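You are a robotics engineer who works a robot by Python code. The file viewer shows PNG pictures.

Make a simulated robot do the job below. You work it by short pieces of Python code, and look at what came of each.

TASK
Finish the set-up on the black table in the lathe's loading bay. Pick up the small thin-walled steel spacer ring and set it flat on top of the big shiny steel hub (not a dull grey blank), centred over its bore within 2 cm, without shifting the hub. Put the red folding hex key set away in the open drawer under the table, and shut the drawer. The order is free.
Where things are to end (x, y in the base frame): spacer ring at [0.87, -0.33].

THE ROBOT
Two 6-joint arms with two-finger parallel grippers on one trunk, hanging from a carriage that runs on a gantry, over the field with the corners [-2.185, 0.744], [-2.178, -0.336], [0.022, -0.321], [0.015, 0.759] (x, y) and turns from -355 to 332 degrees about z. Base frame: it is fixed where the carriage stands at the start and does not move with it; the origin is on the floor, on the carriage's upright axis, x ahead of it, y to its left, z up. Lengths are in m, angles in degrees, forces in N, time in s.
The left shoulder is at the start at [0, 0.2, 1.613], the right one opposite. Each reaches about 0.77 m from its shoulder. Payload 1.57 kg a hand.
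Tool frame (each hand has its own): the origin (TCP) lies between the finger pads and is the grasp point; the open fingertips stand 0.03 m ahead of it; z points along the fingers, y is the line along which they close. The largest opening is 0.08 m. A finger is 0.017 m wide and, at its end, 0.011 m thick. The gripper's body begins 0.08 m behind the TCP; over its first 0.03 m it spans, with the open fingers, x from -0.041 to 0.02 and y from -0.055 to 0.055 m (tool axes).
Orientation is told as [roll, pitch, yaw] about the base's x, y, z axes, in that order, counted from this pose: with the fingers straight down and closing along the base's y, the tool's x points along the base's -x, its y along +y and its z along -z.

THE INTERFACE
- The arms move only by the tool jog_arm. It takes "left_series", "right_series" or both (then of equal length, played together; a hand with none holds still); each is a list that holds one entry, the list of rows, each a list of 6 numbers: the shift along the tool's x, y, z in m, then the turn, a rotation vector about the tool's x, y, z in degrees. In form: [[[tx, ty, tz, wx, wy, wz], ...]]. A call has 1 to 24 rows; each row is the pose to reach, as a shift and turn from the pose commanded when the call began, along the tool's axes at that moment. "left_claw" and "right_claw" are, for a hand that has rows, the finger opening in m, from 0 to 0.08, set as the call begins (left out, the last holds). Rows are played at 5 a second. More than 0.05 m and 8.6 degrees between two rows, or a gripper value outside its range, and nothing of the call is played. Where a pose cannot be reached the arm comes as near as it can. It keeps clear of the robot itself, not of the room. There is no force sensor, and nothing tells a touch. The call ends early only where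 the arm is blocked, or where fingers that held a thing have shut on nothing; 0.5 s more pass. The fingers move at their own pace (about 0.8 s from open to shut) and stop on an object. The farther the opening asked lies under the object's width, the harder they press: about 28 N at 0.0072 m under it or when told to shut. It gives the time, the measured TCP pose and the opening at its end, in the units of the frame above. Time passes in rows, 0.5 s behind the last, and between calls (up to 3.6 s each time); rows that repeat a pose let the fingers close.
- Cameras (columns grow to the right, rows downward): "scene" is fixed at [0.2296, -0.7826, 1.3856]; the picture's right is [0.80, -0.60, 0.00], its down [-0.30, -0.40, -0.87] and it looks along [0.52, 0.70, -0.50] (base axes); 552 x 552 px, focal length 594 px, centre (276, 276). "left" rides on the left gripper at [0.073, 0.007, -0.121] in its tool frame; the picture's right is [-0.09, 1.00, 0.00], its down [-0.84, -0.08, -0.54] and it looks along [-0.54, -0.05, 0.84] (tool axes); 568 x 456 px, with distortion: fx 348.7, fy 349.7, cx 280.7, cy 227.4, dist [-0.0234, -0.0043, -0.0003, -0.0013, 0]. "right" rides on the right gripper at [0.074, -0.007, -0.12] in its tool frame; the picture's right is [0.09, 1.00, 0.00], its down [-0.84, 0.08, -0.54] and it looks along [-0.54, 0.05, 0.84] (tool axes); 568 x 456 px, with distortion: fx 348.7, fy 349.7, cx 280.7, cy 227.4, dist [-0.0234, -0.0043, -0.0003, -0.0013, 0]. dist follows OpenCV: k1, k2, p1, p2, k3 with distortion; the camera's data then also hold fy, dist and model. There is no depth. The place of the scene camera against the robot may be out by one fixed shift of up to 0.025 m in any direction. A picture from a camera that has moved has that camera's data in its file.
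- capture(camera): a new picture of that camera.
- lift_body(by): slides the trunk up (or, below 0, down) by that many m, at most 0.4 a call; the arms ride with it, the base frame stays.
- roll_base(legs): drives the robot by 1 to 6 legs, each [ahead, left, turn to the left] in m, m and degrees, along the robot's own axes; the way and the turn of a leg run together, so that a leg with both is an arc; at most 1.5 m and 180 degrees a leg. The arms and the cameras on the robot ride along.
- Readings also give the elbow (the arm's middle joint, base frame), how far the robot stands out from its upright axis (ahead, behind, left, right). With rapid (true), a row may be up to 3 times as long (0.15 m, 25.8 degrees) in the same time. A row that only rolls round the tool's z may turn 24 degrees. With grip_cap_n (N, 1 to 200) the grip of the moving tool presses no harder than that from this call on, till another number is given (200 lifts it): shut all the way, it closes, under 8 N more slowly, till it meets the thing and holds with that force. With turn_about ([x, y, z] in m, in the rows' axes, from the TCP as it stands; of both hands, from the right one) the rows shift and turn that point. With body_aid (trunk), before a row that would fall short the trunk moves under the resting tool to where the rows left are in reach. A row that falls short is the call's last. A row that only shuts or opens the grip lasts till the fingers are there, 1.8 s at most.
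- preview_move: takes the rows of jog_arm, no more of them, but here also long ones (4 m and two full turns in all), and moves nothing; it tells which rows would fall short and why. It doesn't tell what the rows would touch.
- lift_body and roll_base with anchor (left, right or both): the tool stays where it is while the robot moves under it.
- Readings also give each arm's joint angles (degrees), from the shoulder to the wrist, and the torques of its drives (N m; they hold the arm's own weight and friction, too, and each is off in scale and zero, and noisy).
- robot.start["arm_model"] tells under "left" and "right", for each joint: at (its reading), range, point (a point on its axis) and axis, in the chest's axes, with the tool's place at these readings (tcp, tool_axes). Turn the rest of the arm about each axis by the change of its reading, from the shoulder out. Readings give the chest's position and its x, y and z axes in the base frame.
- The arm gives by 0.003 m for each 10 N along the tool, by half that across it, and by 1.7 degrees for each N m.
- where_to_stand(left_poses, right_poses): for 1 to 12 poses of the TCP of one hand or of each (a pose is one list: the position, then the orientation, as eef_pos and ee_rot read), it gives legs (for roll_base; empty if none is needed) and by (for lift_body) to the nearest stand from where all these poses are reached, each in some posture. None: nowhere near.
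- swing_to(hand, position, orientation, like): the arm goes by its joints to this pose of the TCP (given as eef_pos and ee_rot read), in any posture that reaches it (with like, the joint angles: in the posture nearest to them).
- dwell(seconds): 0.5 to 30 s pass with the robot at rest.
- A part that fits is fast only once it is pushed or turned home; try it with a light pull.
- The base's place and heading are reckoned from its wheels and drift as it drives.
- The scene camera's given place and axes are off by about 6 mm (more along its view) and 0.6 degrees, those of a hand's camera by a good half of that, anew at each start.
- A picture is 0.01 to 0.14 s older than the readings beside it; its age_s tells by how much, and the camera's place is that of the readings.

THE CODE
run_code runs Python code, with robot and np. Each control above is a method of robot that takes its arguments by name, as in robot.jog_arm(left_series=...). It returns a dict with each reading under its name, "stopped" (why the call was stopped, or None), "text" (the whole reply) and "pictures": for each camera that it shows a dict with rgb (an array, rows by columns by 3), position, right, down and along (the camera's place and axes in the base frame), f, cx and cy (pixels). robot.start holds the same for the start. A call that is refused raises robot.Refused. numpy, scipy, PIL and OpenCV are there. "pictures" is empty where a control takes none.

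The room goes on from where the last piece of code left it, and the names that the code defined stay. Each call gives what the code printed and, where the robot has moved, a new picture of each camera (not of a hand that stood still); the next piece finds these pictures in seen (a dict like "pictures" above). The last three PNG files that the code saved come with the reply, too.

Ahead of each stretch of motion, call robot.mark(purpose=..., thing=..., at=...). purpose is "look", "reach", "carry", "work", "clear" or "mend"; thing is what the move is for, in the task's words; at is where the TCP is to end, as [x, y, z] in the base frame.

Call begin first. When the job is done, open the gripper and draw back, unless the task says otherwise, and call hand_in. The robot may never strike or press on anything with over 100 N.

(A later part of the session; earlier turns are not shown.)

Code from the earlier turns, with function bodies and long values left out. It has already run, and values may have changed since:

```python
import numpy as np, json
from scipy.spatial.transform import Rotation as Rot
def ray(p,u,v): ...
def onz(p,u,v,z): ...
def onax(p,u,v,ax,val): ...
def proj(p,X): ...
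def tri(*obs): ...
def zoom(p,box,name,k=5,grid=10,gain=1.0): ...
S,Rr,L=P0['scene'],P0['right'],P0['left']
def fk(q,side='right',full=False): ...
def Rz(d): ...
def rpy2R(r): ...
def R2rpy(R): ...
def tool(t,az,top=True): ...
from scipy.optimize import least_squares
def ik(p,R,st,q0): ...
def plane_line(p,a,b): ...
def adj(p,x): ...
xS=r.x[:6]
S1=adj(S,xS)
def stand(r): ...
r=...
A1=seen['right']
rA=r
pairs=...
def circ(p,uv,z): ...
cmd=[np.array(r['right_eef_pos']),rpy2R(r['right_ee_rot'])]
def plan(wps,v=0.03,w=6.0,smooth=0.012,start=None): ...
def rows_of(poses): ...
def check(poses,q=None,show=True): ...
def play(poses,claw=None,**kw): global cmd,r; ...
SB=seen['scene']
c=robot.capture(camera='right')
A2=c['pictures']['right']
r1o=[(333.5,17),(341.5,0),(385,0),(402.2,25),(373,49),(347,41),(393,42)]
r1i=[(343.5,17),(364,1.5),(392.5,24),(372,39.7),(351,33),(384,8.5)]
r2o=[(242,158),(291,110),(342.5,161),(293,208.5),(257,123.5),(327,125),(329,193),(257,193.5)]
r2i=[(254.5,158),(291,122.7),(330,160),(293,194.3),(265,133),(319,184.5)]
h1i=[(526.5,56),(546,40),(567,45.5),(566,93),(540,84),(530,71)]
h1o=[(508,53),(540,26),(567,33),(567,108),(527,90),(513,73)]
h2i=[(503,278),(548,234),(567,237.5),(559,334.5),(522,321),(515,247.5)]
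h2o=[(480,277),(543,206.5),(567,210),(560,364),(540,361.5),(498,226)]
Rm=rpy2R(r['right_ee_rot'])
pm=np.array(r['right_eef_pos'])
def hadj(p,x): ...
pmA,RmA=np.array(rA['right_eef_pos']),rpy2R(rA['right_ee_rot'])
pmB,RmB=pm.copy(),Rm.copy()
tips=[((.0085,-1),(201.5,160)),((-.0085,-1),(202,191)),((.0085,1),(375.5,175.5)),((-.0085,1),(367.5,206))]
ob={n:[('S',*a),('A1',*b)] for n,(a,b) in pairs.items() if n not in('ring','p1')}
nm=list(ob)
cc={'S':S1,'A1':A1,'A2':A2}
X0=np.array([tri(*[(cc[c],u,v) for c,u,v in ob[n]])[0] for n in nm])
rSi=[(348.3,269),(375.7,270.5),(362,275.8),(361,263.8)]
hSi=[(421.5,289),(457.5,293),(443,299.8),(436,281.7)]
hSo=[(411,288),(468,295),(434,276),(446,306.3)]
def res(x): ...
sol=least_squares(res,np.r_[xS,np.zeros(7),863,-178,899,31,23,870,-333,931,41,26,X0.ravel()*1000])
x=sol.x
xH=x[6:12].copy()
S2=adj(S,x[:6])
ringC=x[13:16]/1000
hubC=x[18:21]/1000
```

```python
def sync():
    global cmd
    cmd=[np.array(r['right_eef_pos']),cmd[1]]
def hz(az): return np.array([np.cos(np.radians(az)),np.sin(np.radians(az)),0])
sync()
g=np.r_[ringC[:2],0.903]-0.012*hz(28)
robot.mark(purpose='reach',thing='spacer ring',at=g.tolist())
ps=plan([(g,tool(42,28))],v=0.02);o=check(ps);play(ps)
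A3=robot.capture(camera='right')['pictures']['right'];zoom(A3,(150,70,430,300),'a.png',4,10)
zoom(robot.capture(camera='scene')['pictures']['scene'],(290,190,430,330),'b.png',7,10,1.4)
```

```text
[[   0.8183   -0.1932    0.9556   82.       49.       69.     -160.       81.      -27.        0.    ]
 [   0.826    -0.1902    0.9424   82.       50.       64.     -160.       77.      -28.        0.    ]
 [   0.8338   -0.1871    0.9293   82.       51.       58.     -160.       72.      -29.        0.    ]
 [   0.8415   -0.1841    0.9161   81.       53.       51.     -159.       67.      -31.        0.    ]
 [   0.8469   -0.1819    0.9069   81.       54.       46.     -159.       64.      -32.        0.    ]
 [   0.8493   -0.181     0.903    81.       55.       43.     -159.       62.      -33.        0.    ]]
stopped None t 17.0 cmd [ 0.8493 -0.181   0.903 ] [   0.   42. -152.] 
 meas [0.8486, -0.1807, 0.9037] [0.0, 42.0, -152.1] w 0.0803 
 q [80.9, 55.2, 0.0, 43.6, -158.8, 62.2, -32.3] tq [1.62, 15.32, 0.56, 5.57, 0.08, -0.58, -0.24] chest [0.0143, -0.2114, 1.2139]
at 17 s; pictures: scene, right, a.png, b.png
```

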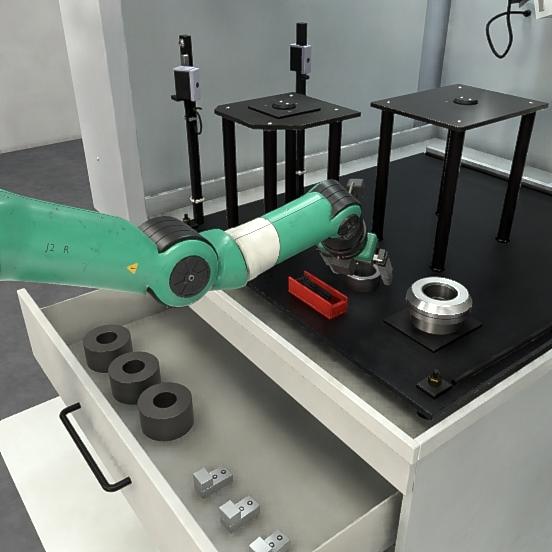

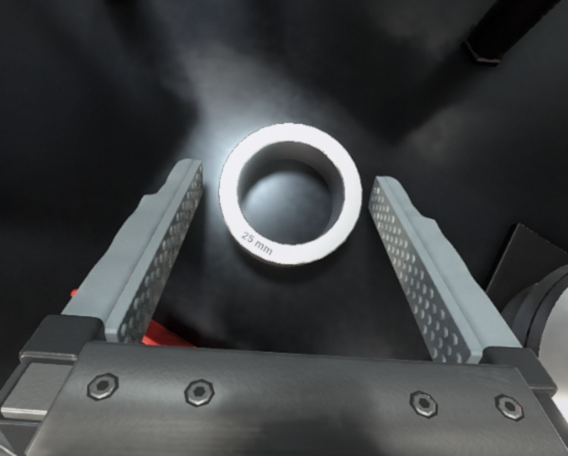

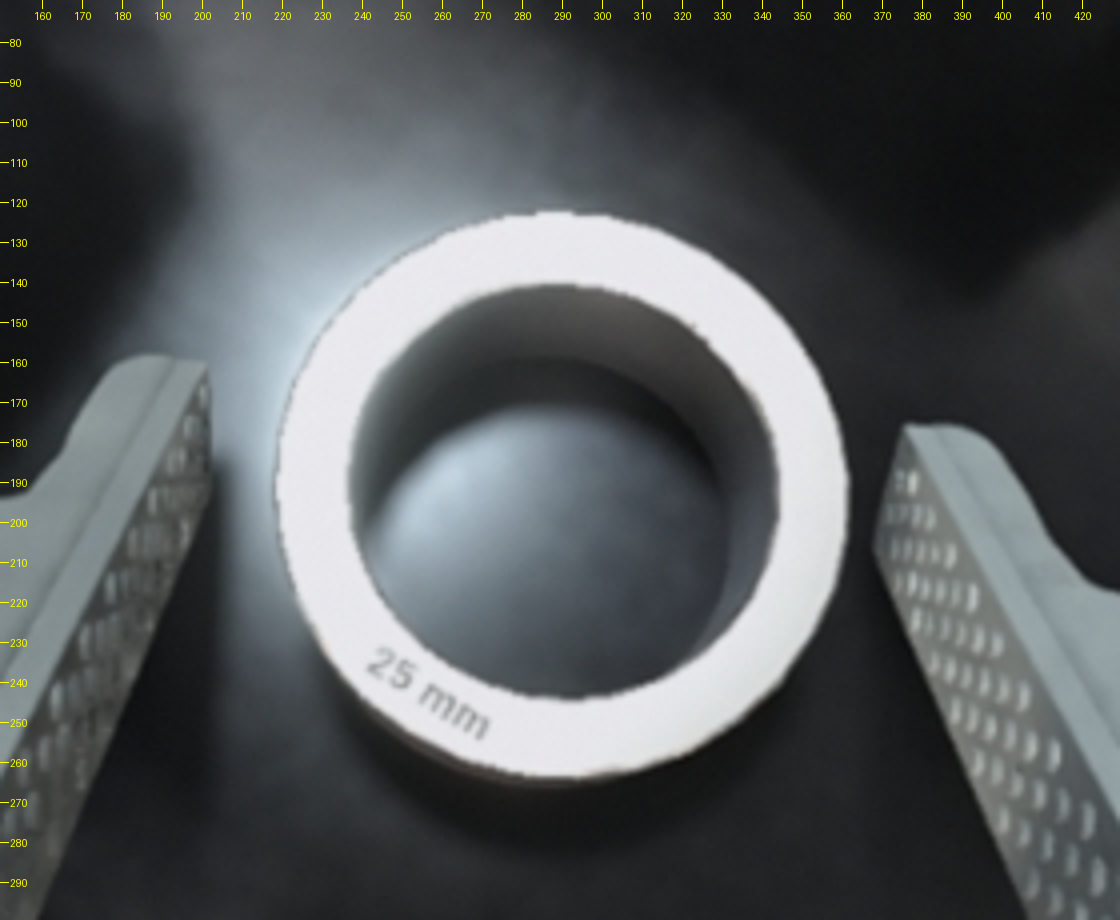

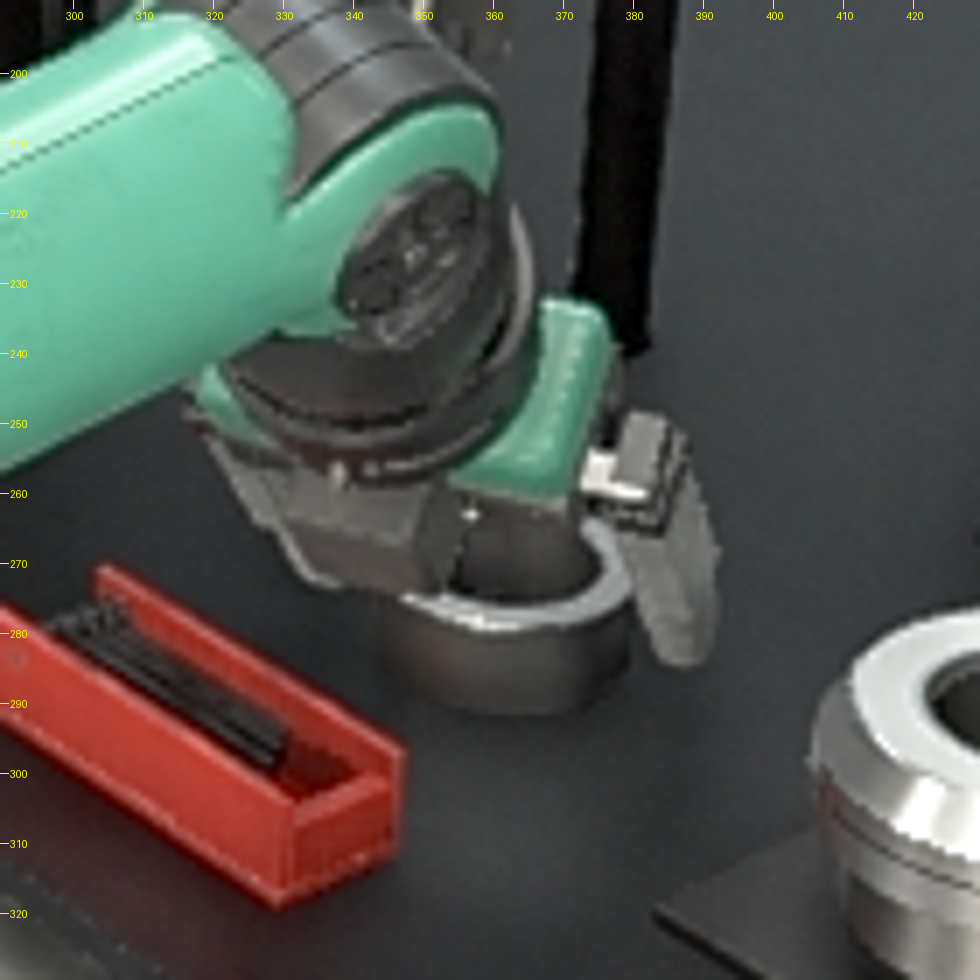

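```python
r3o=[(218.5,190),(289,122.3),(361.5,196),(290,264),(240,141.5),(340,143),(342,243)]
for z in(0.8925,0.8955,0.8985): print(z,circ(hadj(A3,xH),r3o,z),circ(hadj(A2,xH),r2o,z))
play([tuple(cmd)],claw=0.0)
rG=r
if 0.055<r['right_width']<0.068:
    gz=r['right_eef_pos'][2]
    pl=np.r_[hubC[:2],gz+hubC[2]-(ringC[2]-0.025)]-0.012*hz(16)
    robot.mark(purpose='carry',thing='spacer ring',at=pl.tolist())
    ps=plan([(cmd[0]+[0,0,0.04],tool(42,28)),(cmd[0]+[0,-0.04,0.088],tool(42,25)),(pl+[0,0.02,0.03],tool(42,17)),(pl+[0,0,0.02],tool(42,16))],v=0.022,smooth=0.01)
    o=check(ps)
    if o[:,-1].max()<1: play(ps)
    A4=robot.capture(camera='right')['pictures']['right'];zoom(A4,(150,70,430,320),'a.png',4,10)
    S4=robot.capture(camera='scene')['pictures']['scene'];zoom(S4,(370,200,510,350),'b.png',7,10,1.2)
```

```text
0.8925 (array([ 0.8615, -0.1774]), np.float64(0.0318), np.float64(0.0002)) (array([ 0.861 , -0.1752]), np.float64(0.0319), np.float64(0.0002))
0.8955 (array([ 0.8607, -0.1776]), np.float64(0.0311), np.float64(0.0001)) (array([ 0.8599, -0.1756]), np.float64(0.0314), np.float64(0.0002))
0.8985 (array([ 0.8599, -0.1778]), np.float64(0.0305), np.float64(0.0001)) (array([ 0.8589, -0.1759]), np.float64(0.031), np.float64(0.0002))
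stopped None t 18.1 cmd [ 0.8493 -0.181   0.903 ] [   0.   42. -152.] 
 meas [0.8484, -0.1808, 0.9034] [0.0, 42.0, -152.1] w 0.0629 
 q [80.9, 55.1, 0.0, 43.7, -158.8, 62.3, -32.3] tq [1.6, 15.32, 0.57, 5.62, 0.13, -0.64, -0.28] chest [0.0143, -0.2114, 1.2139]
[[   0.8493   -0.181     0.9143   81.       55.       46.     -159.       64.      -32.        0.    ]
 [   0.8493   -0.1818    0.9347   81.       56.       49.     -160.       68.      -30.        0.    ]
 [   0.8493   -0.1894    0.9525   82.       57.       52.     -160.       72.      -29.        0.    ]
 [   0.8493   -0.2023    0.9685   83.       57.       54.     -160.       75.      -28.        0.    ]
 [   0.8493   -0.2158    0.9835   84.       58.       56.     -160.       77.      -27.        0.    ]
 [   0.85     -0.2331    0.9905   86.       59.       56.     -160.       78.      -27.        0.    ]
 [   0.8512   -0.2535    0.9909   88.       59.       56.     -160.       78.      -27.        0.    ]
 [   0.8525   -0.274     0.9908   89.       60.       54.     -160.       77.      -27.        0.    ]
 [   0.8537   -0.2946    0.9907   91.       61.       53.     -160.       76.      -28.        0.    ]
 [   0.8547   -0.3147    0.9885   93.       61.       51.     -160.       75.      -28.        0.    ]
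 [   0.8549   -0.3279    0.9834   94.       62.       49.     -159.       74.      -30.        0.    ]
 [   0.8549   -0.3334    0.9807   95.       62.       48.     -159.       73.      -30.        0.    ]]
stopped None t 21.1 cmd [ 0.8549 -0.3334  0.9807] [   0.   42. -164.] 
 meas [0.8545, -0.3345, 0.9826] [0.3, 41.7, -163.6] w 0.0629 
 q [94.8, 62.6, 0.0, 46.7, -159.3, 73.0, -30.4] tq [1.97, 17.78, 0.5, 6.89, 0.48, -1.01, -0.33] chest [0.014, -0.2113, 1.2139]
at 21 s; pictures: scene, right, a.png, b.png
```

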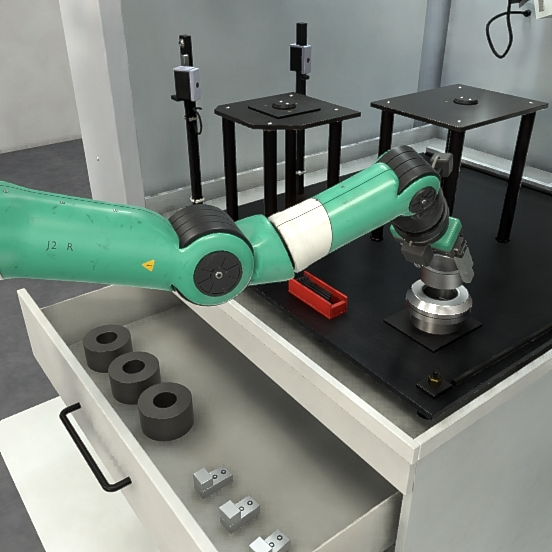

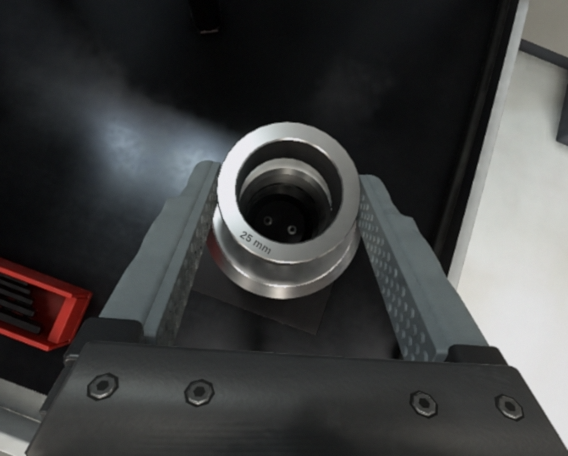

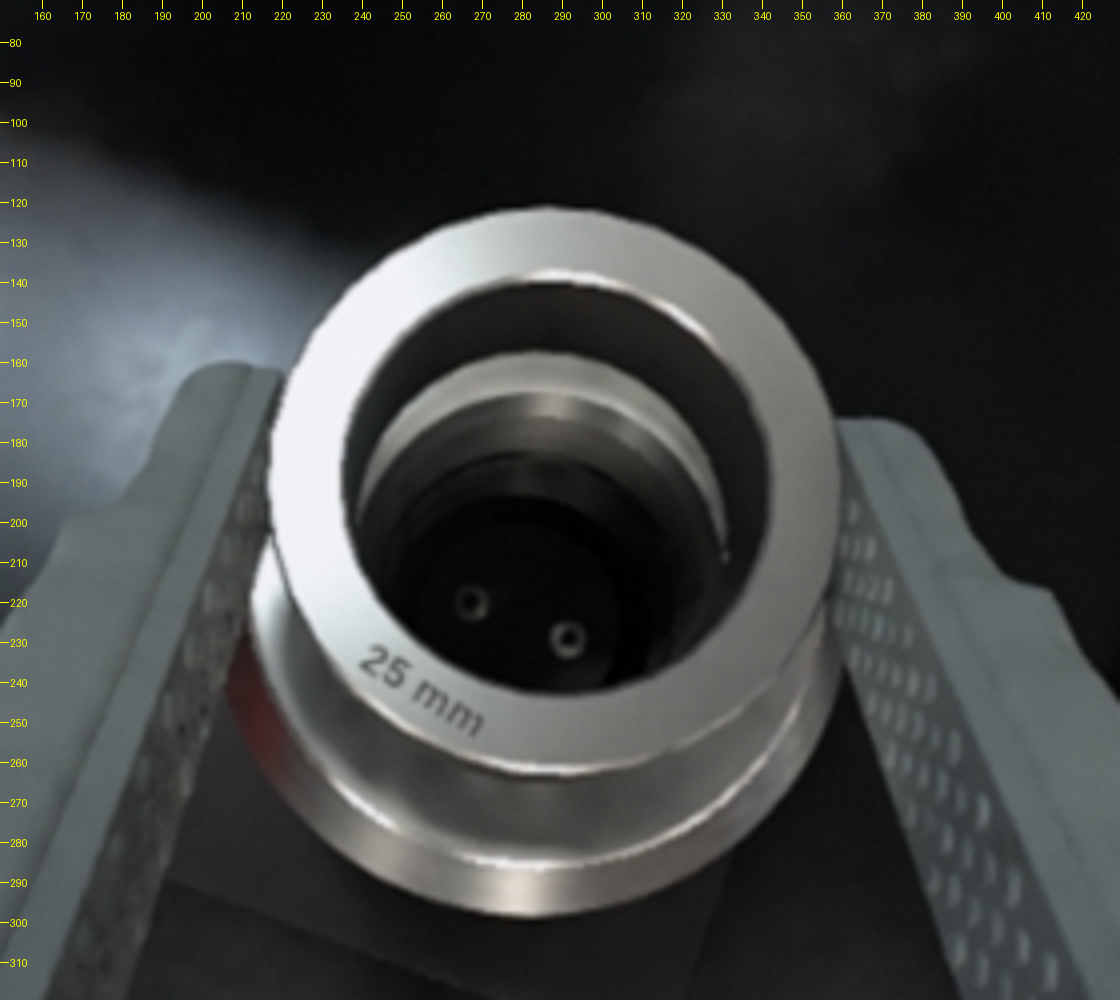

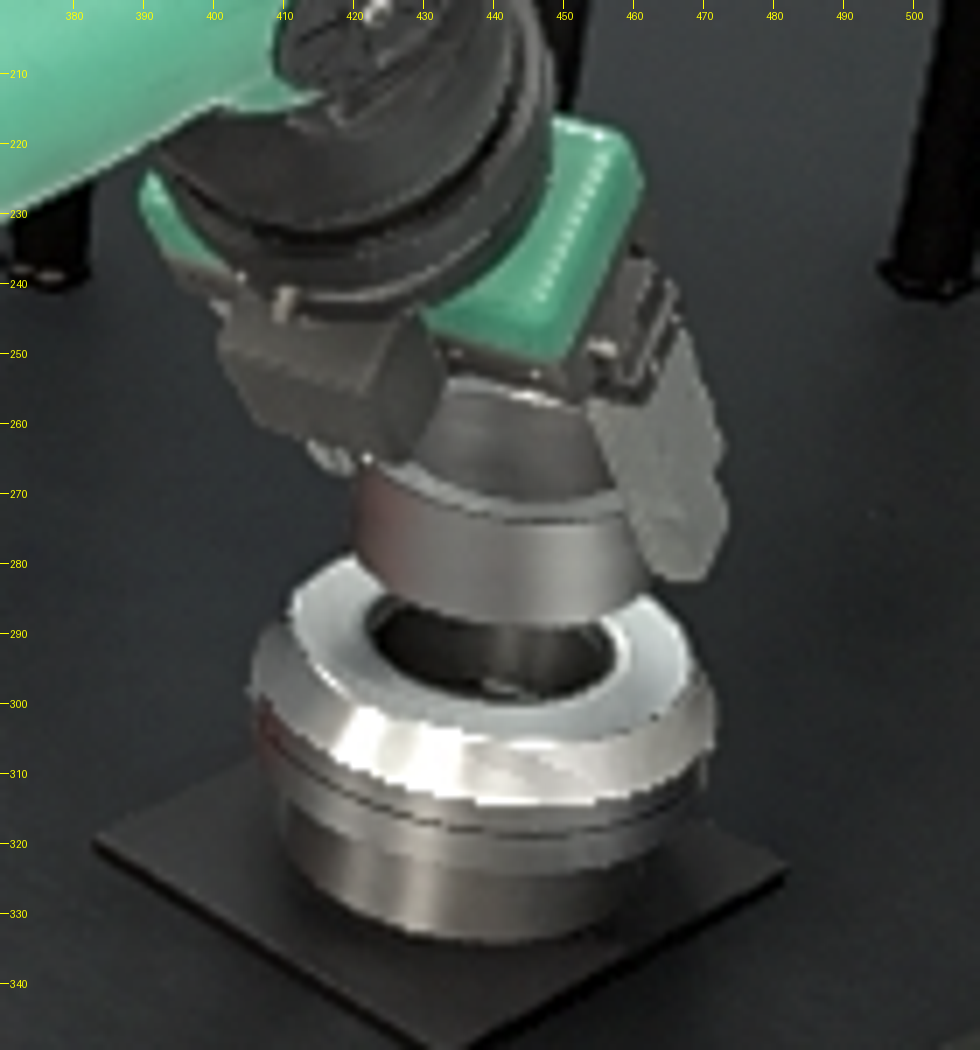

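```python
H4=hadj(A4,xH);print(A4['position'],seen['right']['position'])
r4o=[(216.5,189),(287,121),(359.5,195),(287,263.5),(238,140),(338,142)]
h4o=[(212,219),(279,287),(243,275),(325,271.5),(349,246),(225,257)]
h4i=[(285,166.7),(250,180),(315,178),(327,195),(242,191)]
zr=0.8955+0.9826-0.9034
print('ring',zr,circ(H4,r4o,zr))
for z in(0.925,0.9277,0.93): print(z,circ(H4,h4o,z),circ(H4,h4i,z))
print('scene ring bottom',[circ(S2,[(420.5,279),(428,285.5),(444,288.7),(455,287),(462,282)],z) for z in(0.947,0.95,0.953)])
```

```text
[ 0.8286 -0.3345  1.1221] [ 0.8286 -0.3345  1.1221]
ring 0.9746999999999999 (array([ 0.8663, -0.3304]), np.float64(0.031), np.float64(0.0002))
0.925 (array([ 0.8656, -0.332 ]), np.float64(0.0406), np.float64(0.0005)) (array([ 0.8667, -0.3319]), np.float64(0.0269), np.float64(0.0001))
0.9277 (array([ 0.865, -0.332]), np.float64(0.0401), np.float64(0.0005)) (array([ 0.8662, -0.3319]), np.float64(0.0266), np.float64(0.0001))
0.93 (array([ 0.8646, -0.332 ]), np.float64(0.0396), np.float64(0.0005)) (array([ 0.8657, -0.3319]), np.float64(0.0263), np.float64(0.0001))
scene ring bottom [(array([ 0.8682, -0.3273]), np.float64(0.0303), np.float64(0.0006)), (array([ 0.8638, -0.3305]), np.float64(0.0301), np.float64(0.0006)), (array([ 0.8594, -0.3337]), np.float64(0.0299), np.float64(0.0006))]
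at 21 s; pictures: none, as the robot has not moved
```

```python
sync()
tp=cmd[0]+[0.0,-0.0012,-0.0235]
robot.mark(purpose='carry',thing='spacer ring',at=tp.tolist())
play(plan([(tp,tool(42,16))],v=0.008))
A5=robot.capture(camera='right')['pictures']['right'];zoom(A5,(150,70,430,320),'a.png',4,10)
S5=robot.capture(camera='scene')['pictures']['scene'];zoom(S5,(370,200,510,350),'b.png',7,10,1.2)
```

```text
stopped None t 22.3 cmd [ 0.8545 -0.3357  0.9591] [   0.   42. -164.] 
 meas [0.8569, -0.3359, 0.9632] [0.1, 41.9, -163.9] w 0.0629 
 q [95.0, 61.8, 0.0, 43.2, -158.4, 69.0, -32.3] tq [2.18, 13.89, 0.6, 4.78, -0.24, -0.61, -0.34] chest [0.0144, -0.2113, 1.214]
at 22 s; pictures: scene, right, a.png, b.png
```

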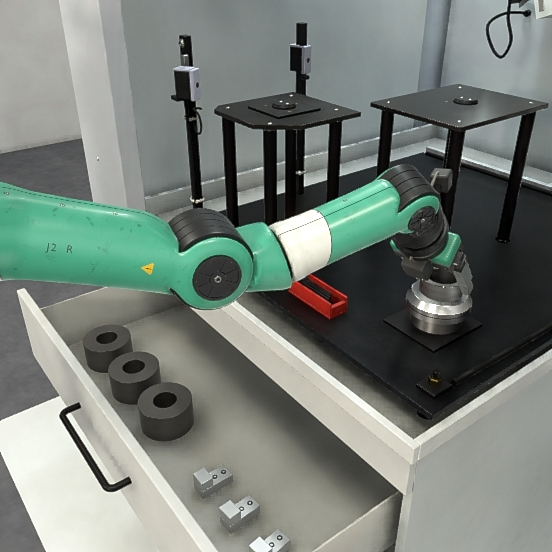

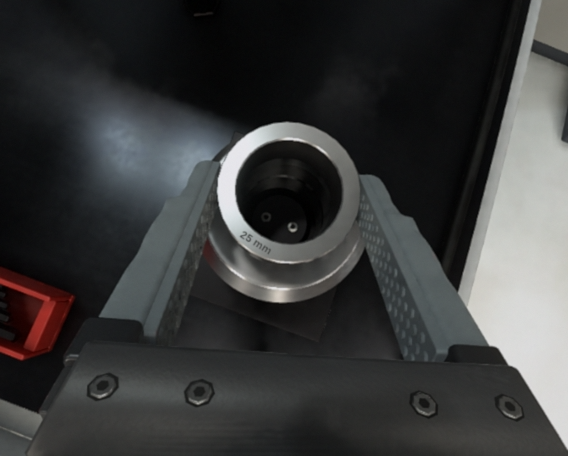

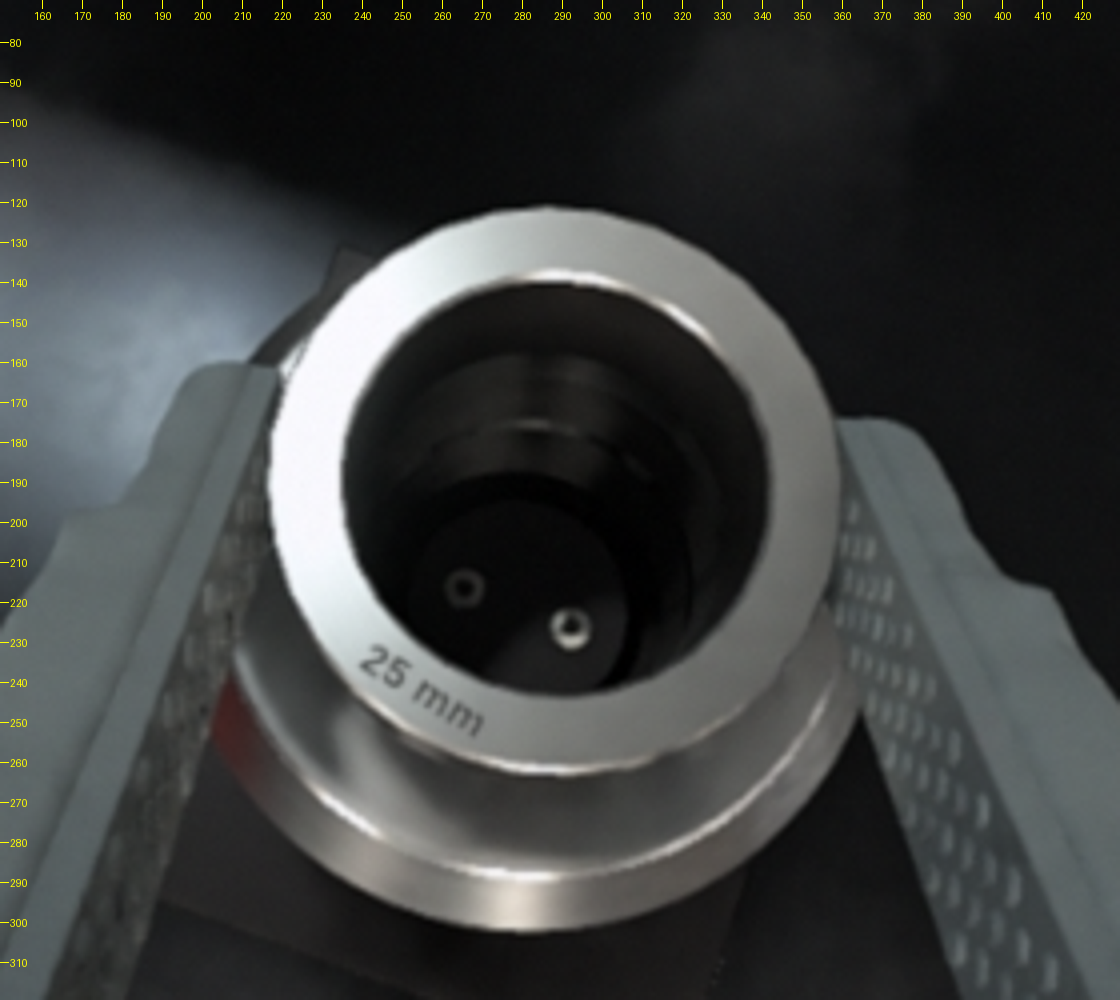

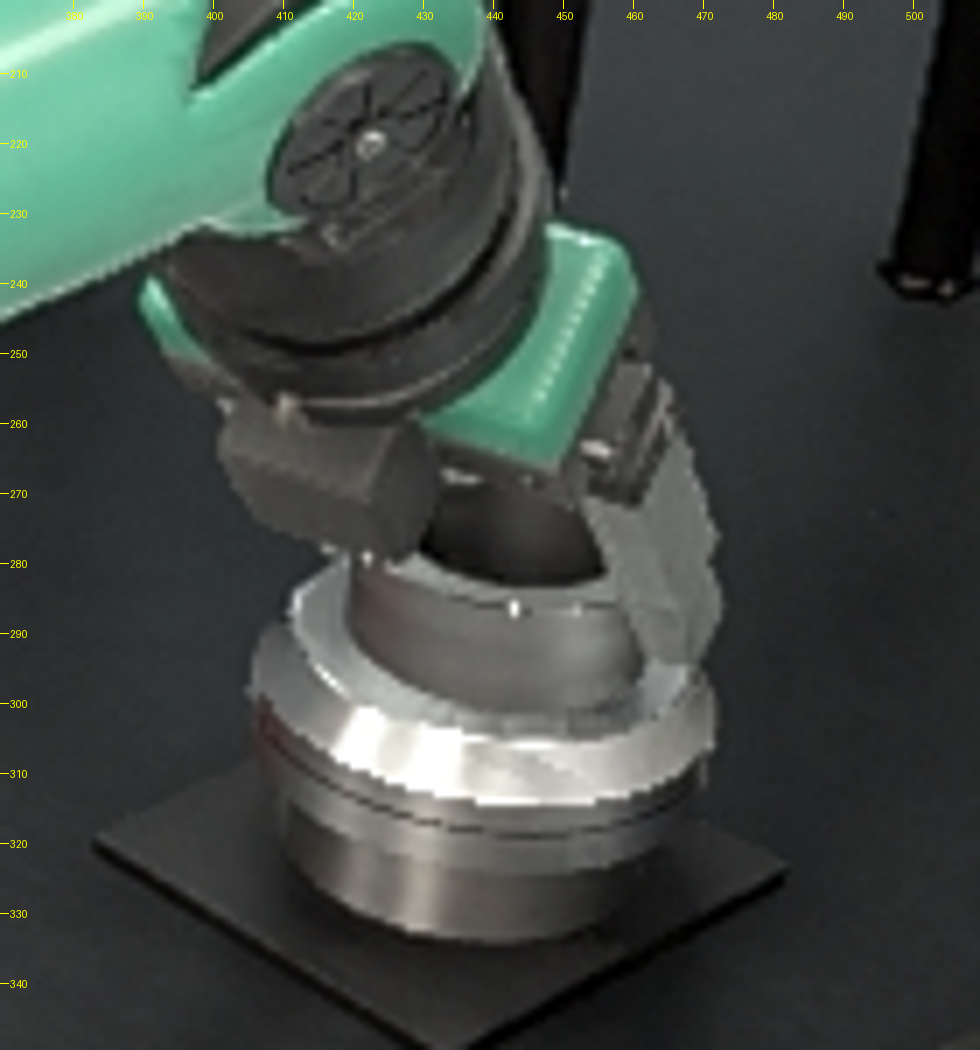

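```python
def Ry(d): return Rot.from_euler('y',d,degrees=True).as_matrix()
Rk=Ry(-6)@tool(35,88);print(Rk[:,2],Rk[:,1])
gk=np.array([0.758,-0.187,0.9075])
hov=gk+[-0.003,-0.025,0.055]
ps1=plan([(cmd[0]+[-0.035,-0.01,0.055],tool(42,16)),([0.77,-0.28,1.005],Ry(-3)@tool(40,52)),(hov,Rk)],v=0.025,w=6.5)
o=check(ps1);check([(gk,Rk)],q=np.insert(o[-1,3:9],2,0))
print(robot.preview_move(right_series=[rows_of(ps1+[(gk,Rk)])])['text'])
```

```text
[ 0.1055  0.5732 -0.8126] [ 0.9939 -0.0349  0.1045]
[[   0.8476   -0.3377    0.97     95.       59.       51.     -159.       74.      -30.        0.    ]
 [   0.835    -0.3412    0.9897   96.       58.       59.     -159.       80.      -29.        0.    ]
 [   0.8229   -0.3433    1.0072   97.       57.       66.     -159.       86.      -27.        0.    ]
 [   0.8131   -0.3369    1.0126   98.       56.       68.     -156.       89.      -31.        0.    ]
 [   0.8046   -0.3259    1.0114   98.       56.       69.     -152.       92.      -36.        0.    ]
 [   0.7962   -0.3147    1.0098   98.       55.       69.     -149.       94.      -41.        0.    ]
 [   0.7877   -0.3035    1.0083   98.       55.       69.     -146.       96.      -45.        0.    ]
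 [   0.7793   -0.2923    1.0067   98.       55.       69.     -144.       99.      -50.        0.    ]
 [   0.7717   -0.281     1.0043   98.       56.       67.     -141.      101.      -55.        0.    ]
 [   0.7677   -0.2696    0.9985   97.       57.       64.     -141.      102.      -61.        0.    ]
 [   0.7652   -0.2581    0.9913   96.       58.       60.     -141.      102.      -67.        0.    ]
 [   0.7626   -0.2466    0.9841   95.       60.       55.     -141.      102.      -73.        0.    ]
 [   0.7601   -0.235     0.9769   94.       62.       50.     -141.      102.      -79.        0.    ]
 [   0.7575   -0.2235    0.9697   92.       64.       44.     -142.      102.      -86.        0.    ]
 [   0.7558   -0.2155    0.9647   91.       66.       38.     -143.      101.      -91.        0.    ]
 [   0.755    -0.212     0.9625   91.       67.       35.     -144.      100.      -93.        0.    ]]
[[   0.758    -0.187     0.9075   88.       71.       14.     -144.       84.     -101.        0.    ]]
every row is in reach
at 22 s; pictures: scene
```

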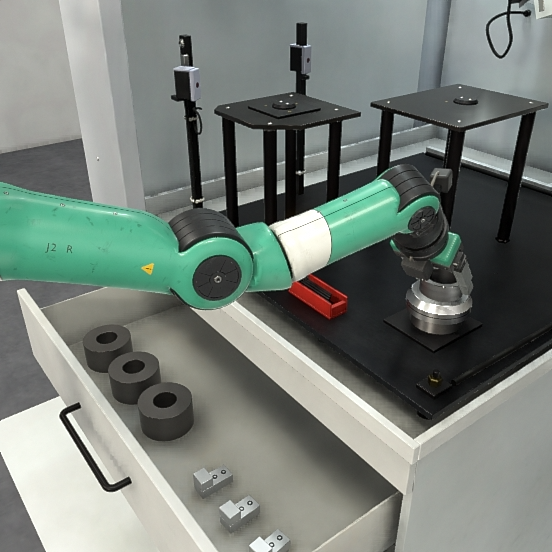

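```python
for t in(30,35):
  for b,az in[(6,86),(7,86),(8,88),(8,86),(7,84)]:
    Rk=Ry(-b)@tool(t,az);gk=np.array([0.7608,-0.175,0.889])-0.0225*Rk[:,2]
    print(t,b,az,gk,ik(gk,Rk,stand(r),[91,67,0,35,-144,100,-93]))
```

```text
30 6 86 [ 0.758  -0.1862  0.9083] (array([  86.0389,   62.4319,    0.    ,   35.1152, -149.374 ,   92.2652,  -90.7644]), np.float64(8.377971232775943e-13))
30 7 86 [ 0.7576 -0.1862  0.9082] (array([  86.0806,   60.6322,    0.    ,   38.9154, -149.2435,   93.1435,  -90.273 ]), np.float64(2.7429634652445603e-13))
30 8 88 [ 0.7577 -0.1862  0.9082] (array([  86.0989,   60.908 ,    0.    ,   38.3046, -149.2017,   93.0012,  -92.6889]), np.float64(1.7747766758648425e-13))
30 8 86 [ 0.7573 -0.1862  0.9082] (array([  86.1228,   59.0585,    0.    ,   42.1837, -149.1141,   93.7563,  -89.9335]), np.float64(2.541524348473208e-12))
30 7 84 [ 0.7573 -0.1862  0.9082] (array([  86.0877,   58.8147,    0.    ,   42.7394, -149.1988,   93.8713,  -87.5195]), np.float64(2.6845407698683574e-13))
35 6 86 [ 0.758  -0.1879  0.9072] (array([  88.0171,   64.1329,    0.    ,   28.5446, -144.2653,   89.5165,  -95.005 ]), np.float64(3.7103120386945273e-13))
35 7 86 [ 0.7577 -0.1879  0.9072] (array([  88.0696,   61.8839,    0.    ,   33.3622, -144.1228,   90.8215,  -94.1167]), np.float64(3.667299952142631e-13))
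35 8 88 [ 0.7578 -0.1879  0.9072] (array([  88.0766,   62.7531,    0.    ,   31.4658, -144.1079,   90.3258,  -96.9352]), np.float64(3.3347203554887345e-13))
35 8 86 [ 0.7573 -0.1879  0.9071] (array([  88.1226,   60.0749,    0.    ,   37.1607, -143.9683,   91.6524,  -93.5606]), np.float64(4.876325204462581e-13))
35 7 84 [ 0.7572 -0.1878  0.9071] (array([  88.0967,   59.3872,    0.    ,   38.6625, -144.0303,   91.9619,  -90.8537]), np.float64(3.5620702822475085e-13))
at 22 s; pictures: none, as the robot has not moved
```

```python
Rk=Ry(-6)@tool(32,86);gk=np.array([0.7608,-0.175,0.889])-0.0225*Rk[:,2]
hov=gk+[-0.004,-0.025,0.052]
robot.mark(purpose='clear',thing='spacer ring',at=(cmd[0]+[-0.035,-0.01,0.055]).tolist())
play([tuple(cmd)],claw=0.08)
if r['right_width']>0.076:
    ps1=plan([(cmd[0]+[-0.035,-0.01,0.055],tool(42,16)),([0.77,-0.28,1.005],Ry(-3)@tool(38,52)),(hov,Rk)],v=0.025,w=6.5)
    o=check(ps1,show=False);print(o[:,-1].max())
    robot.mark(purpose='reach',thing='red folding hex key set',at=gk.tolist())
    play(ps1)
    A6=robot.capture(camera='right')['pictures']['right'];zoom(A6,(150,50,430,320),'a.png',4,10)
    S6=robot.capture(camera='scene')['pictures']['scene'];zoom(S6,(270,200,510,350),'b.png',5,10,1.2)
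```

```text
stopped None t 23.3 cmd [ 0.8545 -0.3357  0.9591] [   0.   42. -164.] 
 meas [0.856, -0.3351, 0.9588] [0.0, 41.9, -164.2] w 0.08 
 q [94.9, 61.5, 0.0, 43.3, -158.7, 68.5, -31.8] tq [1.48, 15.63, 0.55, 5.63, 0.13, -0.59, -0.27] chest [0.0144, -0.2114, 1.2138]
0.0
stopped None t 26.7 cmd [ 0.754  -0.2119  0.9599] [  7.0801  32.2219 -90.2331] 
 meas [0.7553, -0.2139, 0.9591] [6.9, 32.4, -90.1] w 0.08 
 q [89.8, 64.8, 0.0, 41.2, -146.3, 101.5, -89.1] tq [1.08, 15.24, 0.6, 4.92, 0.48, -0.08, -0.29] chest [0.0143, -0.2114, 1.2139]
at 27 s; pictures: scene, right, a.png, b.png
```

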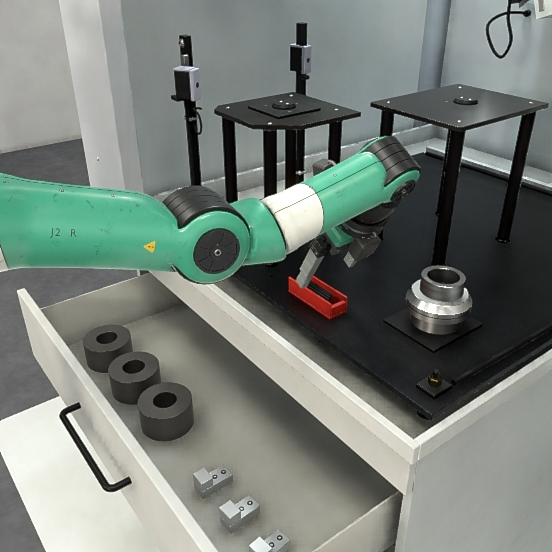

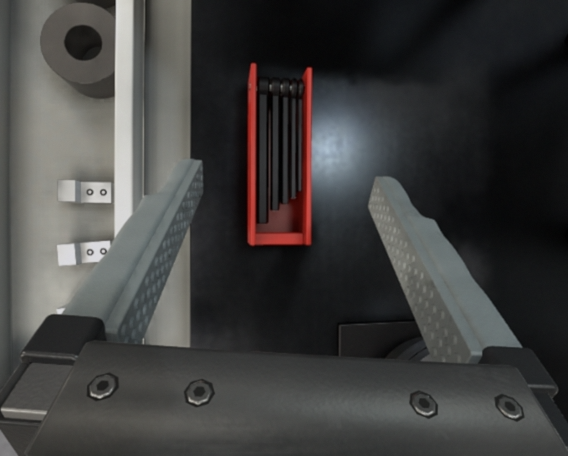

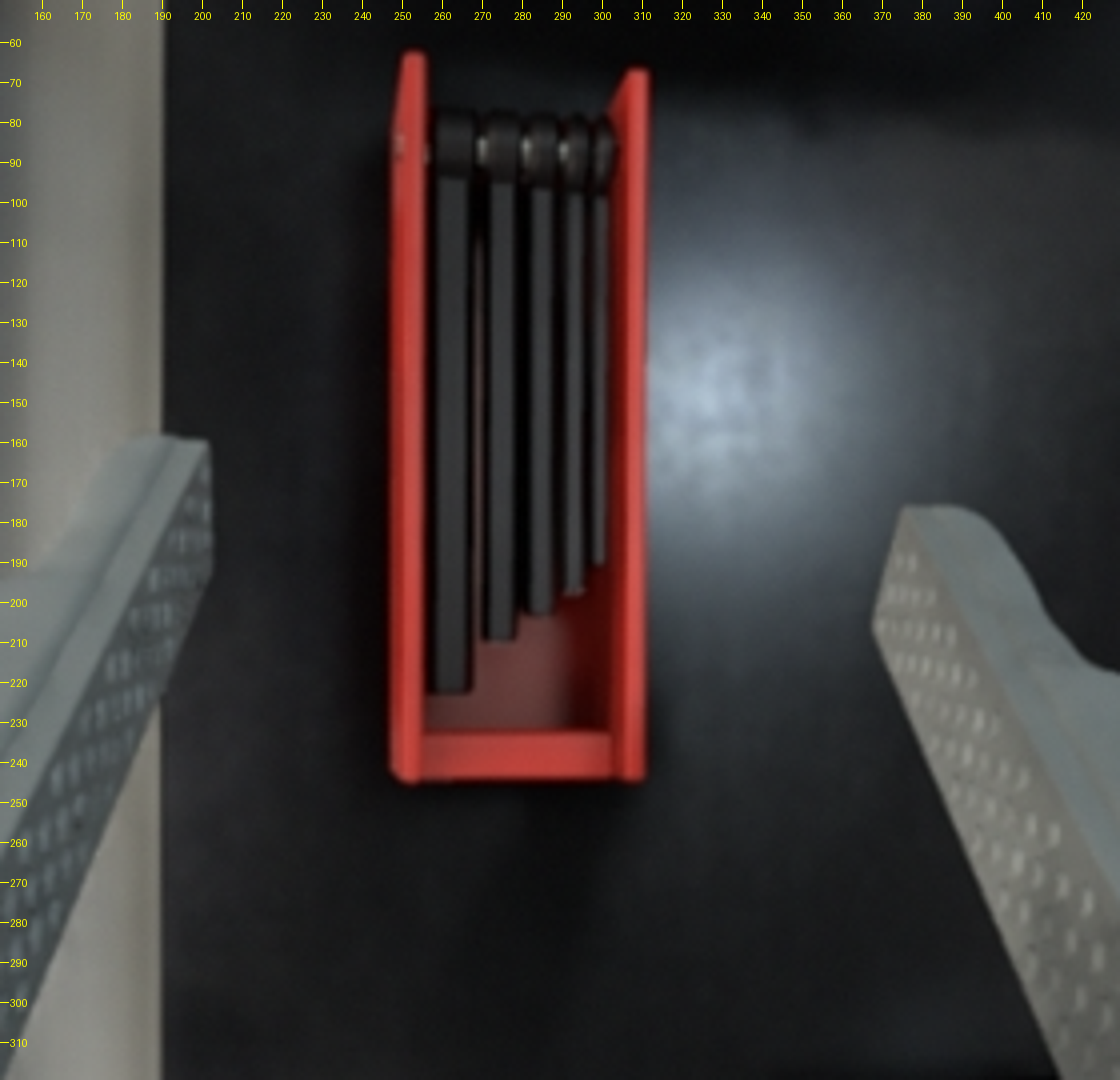

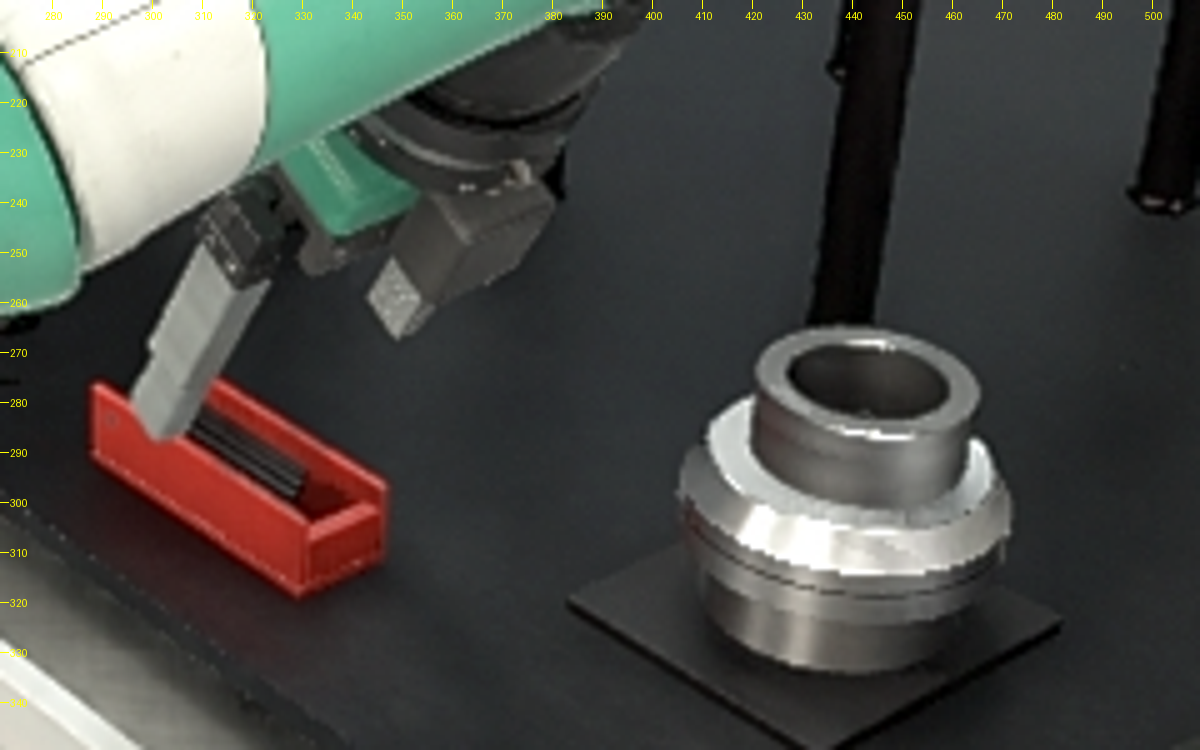

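```python
H6=hadj(A6,xH);H1=hadj(A1,xH);H2=hadj(A2,xH)
K=np.array([onz(H6,u,v,0.898) for u,v in[(250.5,62),(311.5,66.5),(311,244.5),(249,245)]]);print(K,K.mean(0))
print(tri((H6,250.5,62),(H1,254.5,82.5)),tri((H6,311,244.5),(H1,388,108.8),(H2,297,319)))
print('j1a',tri((H6,103.5,192),(H1,226.5,325.5),(S2,222.8,471.3)),tri((H6,103.5,192),(H1,226.5,325.5)))
print('b1',tri((H6,83.5,42),(S2,164.3,399.3)))
for x in(0.66,0.665,0.67,0.675): print('lip',onax(H6,115,100,0,x),onax(H1,300,253,0,x),onax(S2,413,447,0,x))
zoom(A6,(0,0,200,280),'a.png',4,10);zoom(A1,(200,170,400,350),'b.png',5,10)
```

```text
[[ 0.7416 -0.1248  0.898 ]
 [ 0.7771 -0.1245  0.898 ]
 [ 0.7783 -0.228   0.898 ]
 [ 0.7421 -0.2285  0.898 ]] [ 0.7597 -0.1764  0.898 ]
(array([ 0.7415, -0.1252,  0.9008]), [0.0008, 0.0008]) (array([ 0.7788, -0.2282,  0.8982]), [0.0006, 0.0002, 0.0004])
j1a (array([ 0.5667, -0.1786,  0.6102]), [0.0004, 0.0004, 0.0001]) (array([ 0.5667, -0.1786,  0.61  ]), [0.0004, 0.0004])
b1 (array([ 0.5537, -0.0013,  0.6475]), [0.0003, 0.0003])
lip [ 0.66   -0.1415  0.8692] [ 0.66   -0.221   0.8113] [ 0.66   -0.4771  0.8568]
lip [ 0.665  -0.1467  0.8854] [ 0.665  -0.221   0.7924] [ 0.665  -0.4735  0.8507]
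lip [ 0.67   -0.1519  0.9015] [ 0.67   -0.221   0.7735] [ 0.67   -0.4698  0.8446]
lip [ 0.675  -0.1572  0.9177] [ 0.675  -0.221   0.7546] [ 0.675  -0.4662  0.8385]
at 27 s; pictures: a.png, b.png
```

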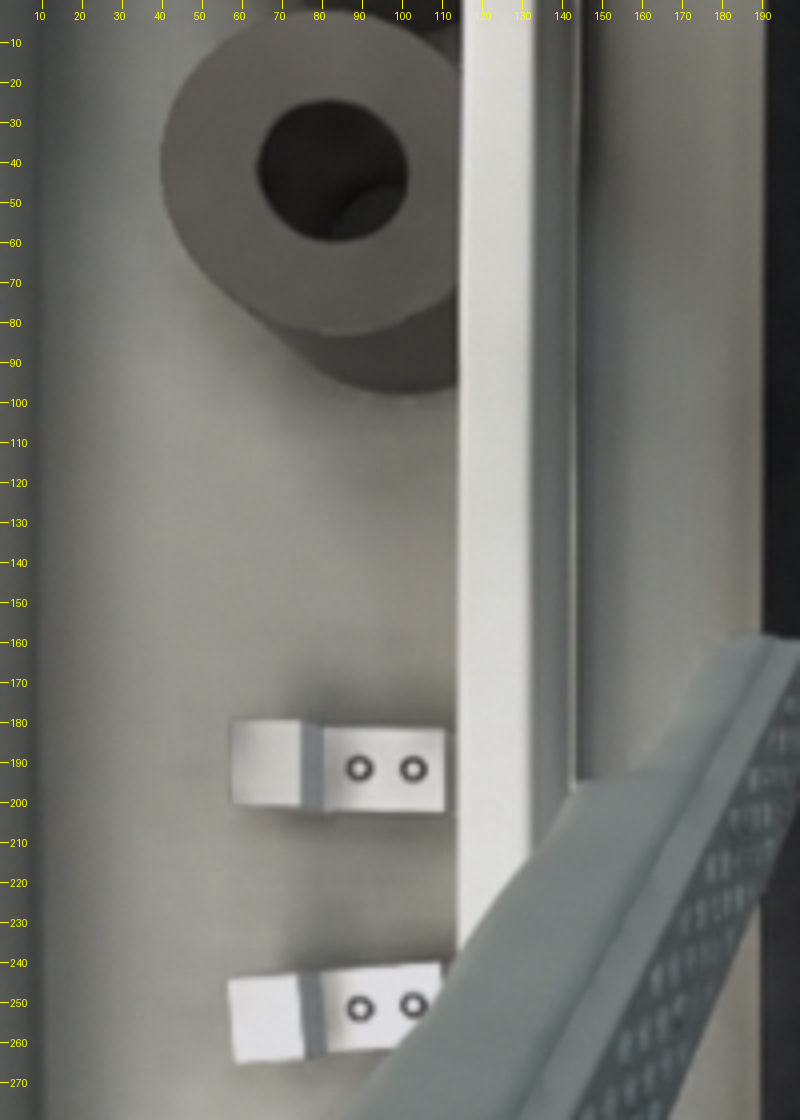

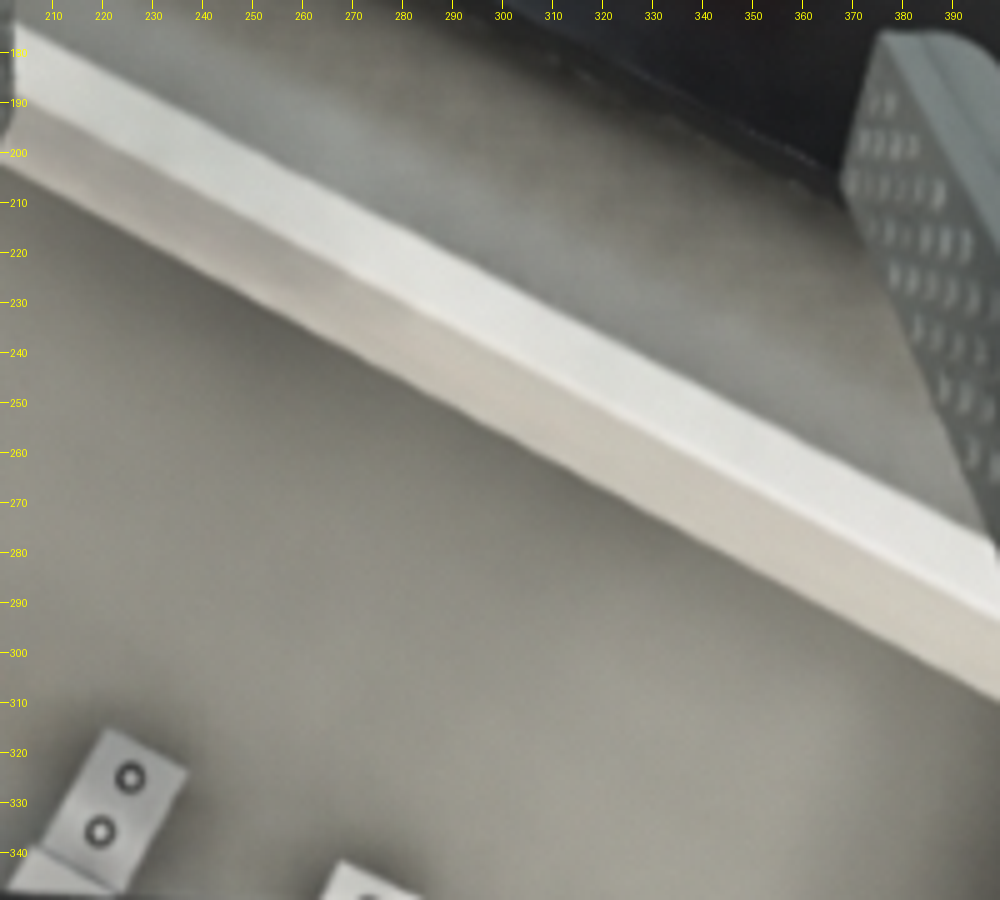

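```python
for x in(0.65,0.655,0.66,0.665): print('lip',onax(H6,114.5,100,0,x),onax(H1,300,240.5,0,x),onax(S2,412,449,0,x))
print('floor',[ (z,circ(H6,[(75,86),(85,94),(100,98),(113,95.5)],z),circ(S2,[(141.5,427),(150,437),(165,440),(182,435),(193,423)],z)) for z in(0.59,0.595,0.6)],circ(H6,[(39.5,40),(82,2),(84,83),(113,72),(52,68)],0.6475))
print('jaw feet',onax(S2,202.5,498,1,-0.1786-0.0135),onax(S2,232.3,481,1,-0.1786-0.0135),onax(S2,232.3,474,1,-0.1786-0.0135))
sync()
gk=np.array([0.7597,-0.175,0.8895])-0.0225*Rk[:,2]
robot.mark(purpose='reach',thing='red folding hex key set',at=gk.tolist())
ps=plan([(gk,Rk)],v=0.018);o=check(ps);play(ps,claw=0.062)
if r['stopped'] is None and np.linalg.norm(np.array(r['right_eef_pos'])-gk)<0.005:
    play([tuple(cmd)],claw=0.0)
rK=r
A7=robot.capture(camera='right')['pictures']['right'];zoom(A7,(150,50,430,350),'a.png',3,10)
S7=robot.capture(camera='scene')['pictures']['scene'];zoom(S7,(260,220,400,340),'b.png',7,10,1.2)
```

```text
lip [ 0.65   -0.1314  0.838 ] [ 0.65   -0.2164  0.8813] [ 0.65   -0.4835  0.8651]
lip [ 0.655  -0.1366  0.8541] [ 0.655  -0.2161  0.8645] [ 0.655  -0.4798  0.8589]
lip [ 0.66   -0.1418  0.8702] [ 0.66   -0.2159  0.8478] [ 0.66   -0.4762  0.8527]
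lip [ 0.665  -0.147   0.8862] [ 0.665  -0.2156  0.831 ] [ 0.665  -0.4725  0.8466]
floor [(0.59, (array([ 0.5526, -0.0087]), np.float64(0.0407), np.float64(0.0)), (array([0.5564, 0.0028]), np.float64(0.0489), np.float64(0.0001))), (0.595, (array([ 0.5543, -0.0107]), np.float64(0.0403), np.float64(0.0)), (array([ 0.5543, -0.0022]), np.float64(0.0486), np.float64(0.0001))), (0.6, (array([ 0.5561, -0.0127]), np.float64(0.0399), np.float64(0.0)), (array([ 0.5522, -0.0072]), np.float64(0.0483), np.float64(0.0001)))] (array([ 0.5534, -0.0018]), np.float64(0.0489), np.float64(0.0004))
jaw feet [ 0.5187 -0.1921  0.5926] [ 0.5761 -0.1921  0.5931] [ 0.5769 -0.1921  0.6093]
[[   0.7555   -0.2097    0.9512   89.       64.       41.     -147.      100.      -89.        0.    ]
 [   0.756    -0.2021    0.937    89.       63.       39.     -147.       98.      -90.        0.    ]
 [   0.7564   -0.1945    0.9227   88.       63.       37.     -147.       95.      -91.        0.    ]
 [   0.7567   -0.1892    0.9127   87.       62.       35.     -147.       93.      -91.        0.    ]
 [   0.7569   -0.1869    0.9084   87.       62.       34.     -147.       92.      -92.        0.    ]]
stopped None t 28.2 cmd [ 0.7569 -0.1869  0.9084] [  7.0801  32.2219 -90.2331] 
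 meas [0.7575, -0.1859, 0.909] [7.1, 32.3, -90.1] w 0.0618 
 q [86.7, 62.4, 0.0, 34.1, -147.2, 91.9, -91.8] tq [1.52, 15.23, 0.67, 4.88, 0.44, -0.07, -0.26] chest [0.0143, -0.2114, 1.2139]
stopped None t 29.3 cmd [ 0.7569 -0.1869  0.9084] [  7.0801  32.2219 -90.2331] 
 meas [0.7569, -0.1843, 0.9085] [6.9, 32.2, -90.1] w 0.0368 
 q [86.7, 62.7, 0.0, 33.8, -147.2, 92.0, -91.9] tq [1.5, 15.83, 0.54, 4.56, 0.41, -0.18, -0.27] chest [0.0143, -0.2114, 1.2139]
at 29 s; pictures: scene, right, a.png, b.png
```

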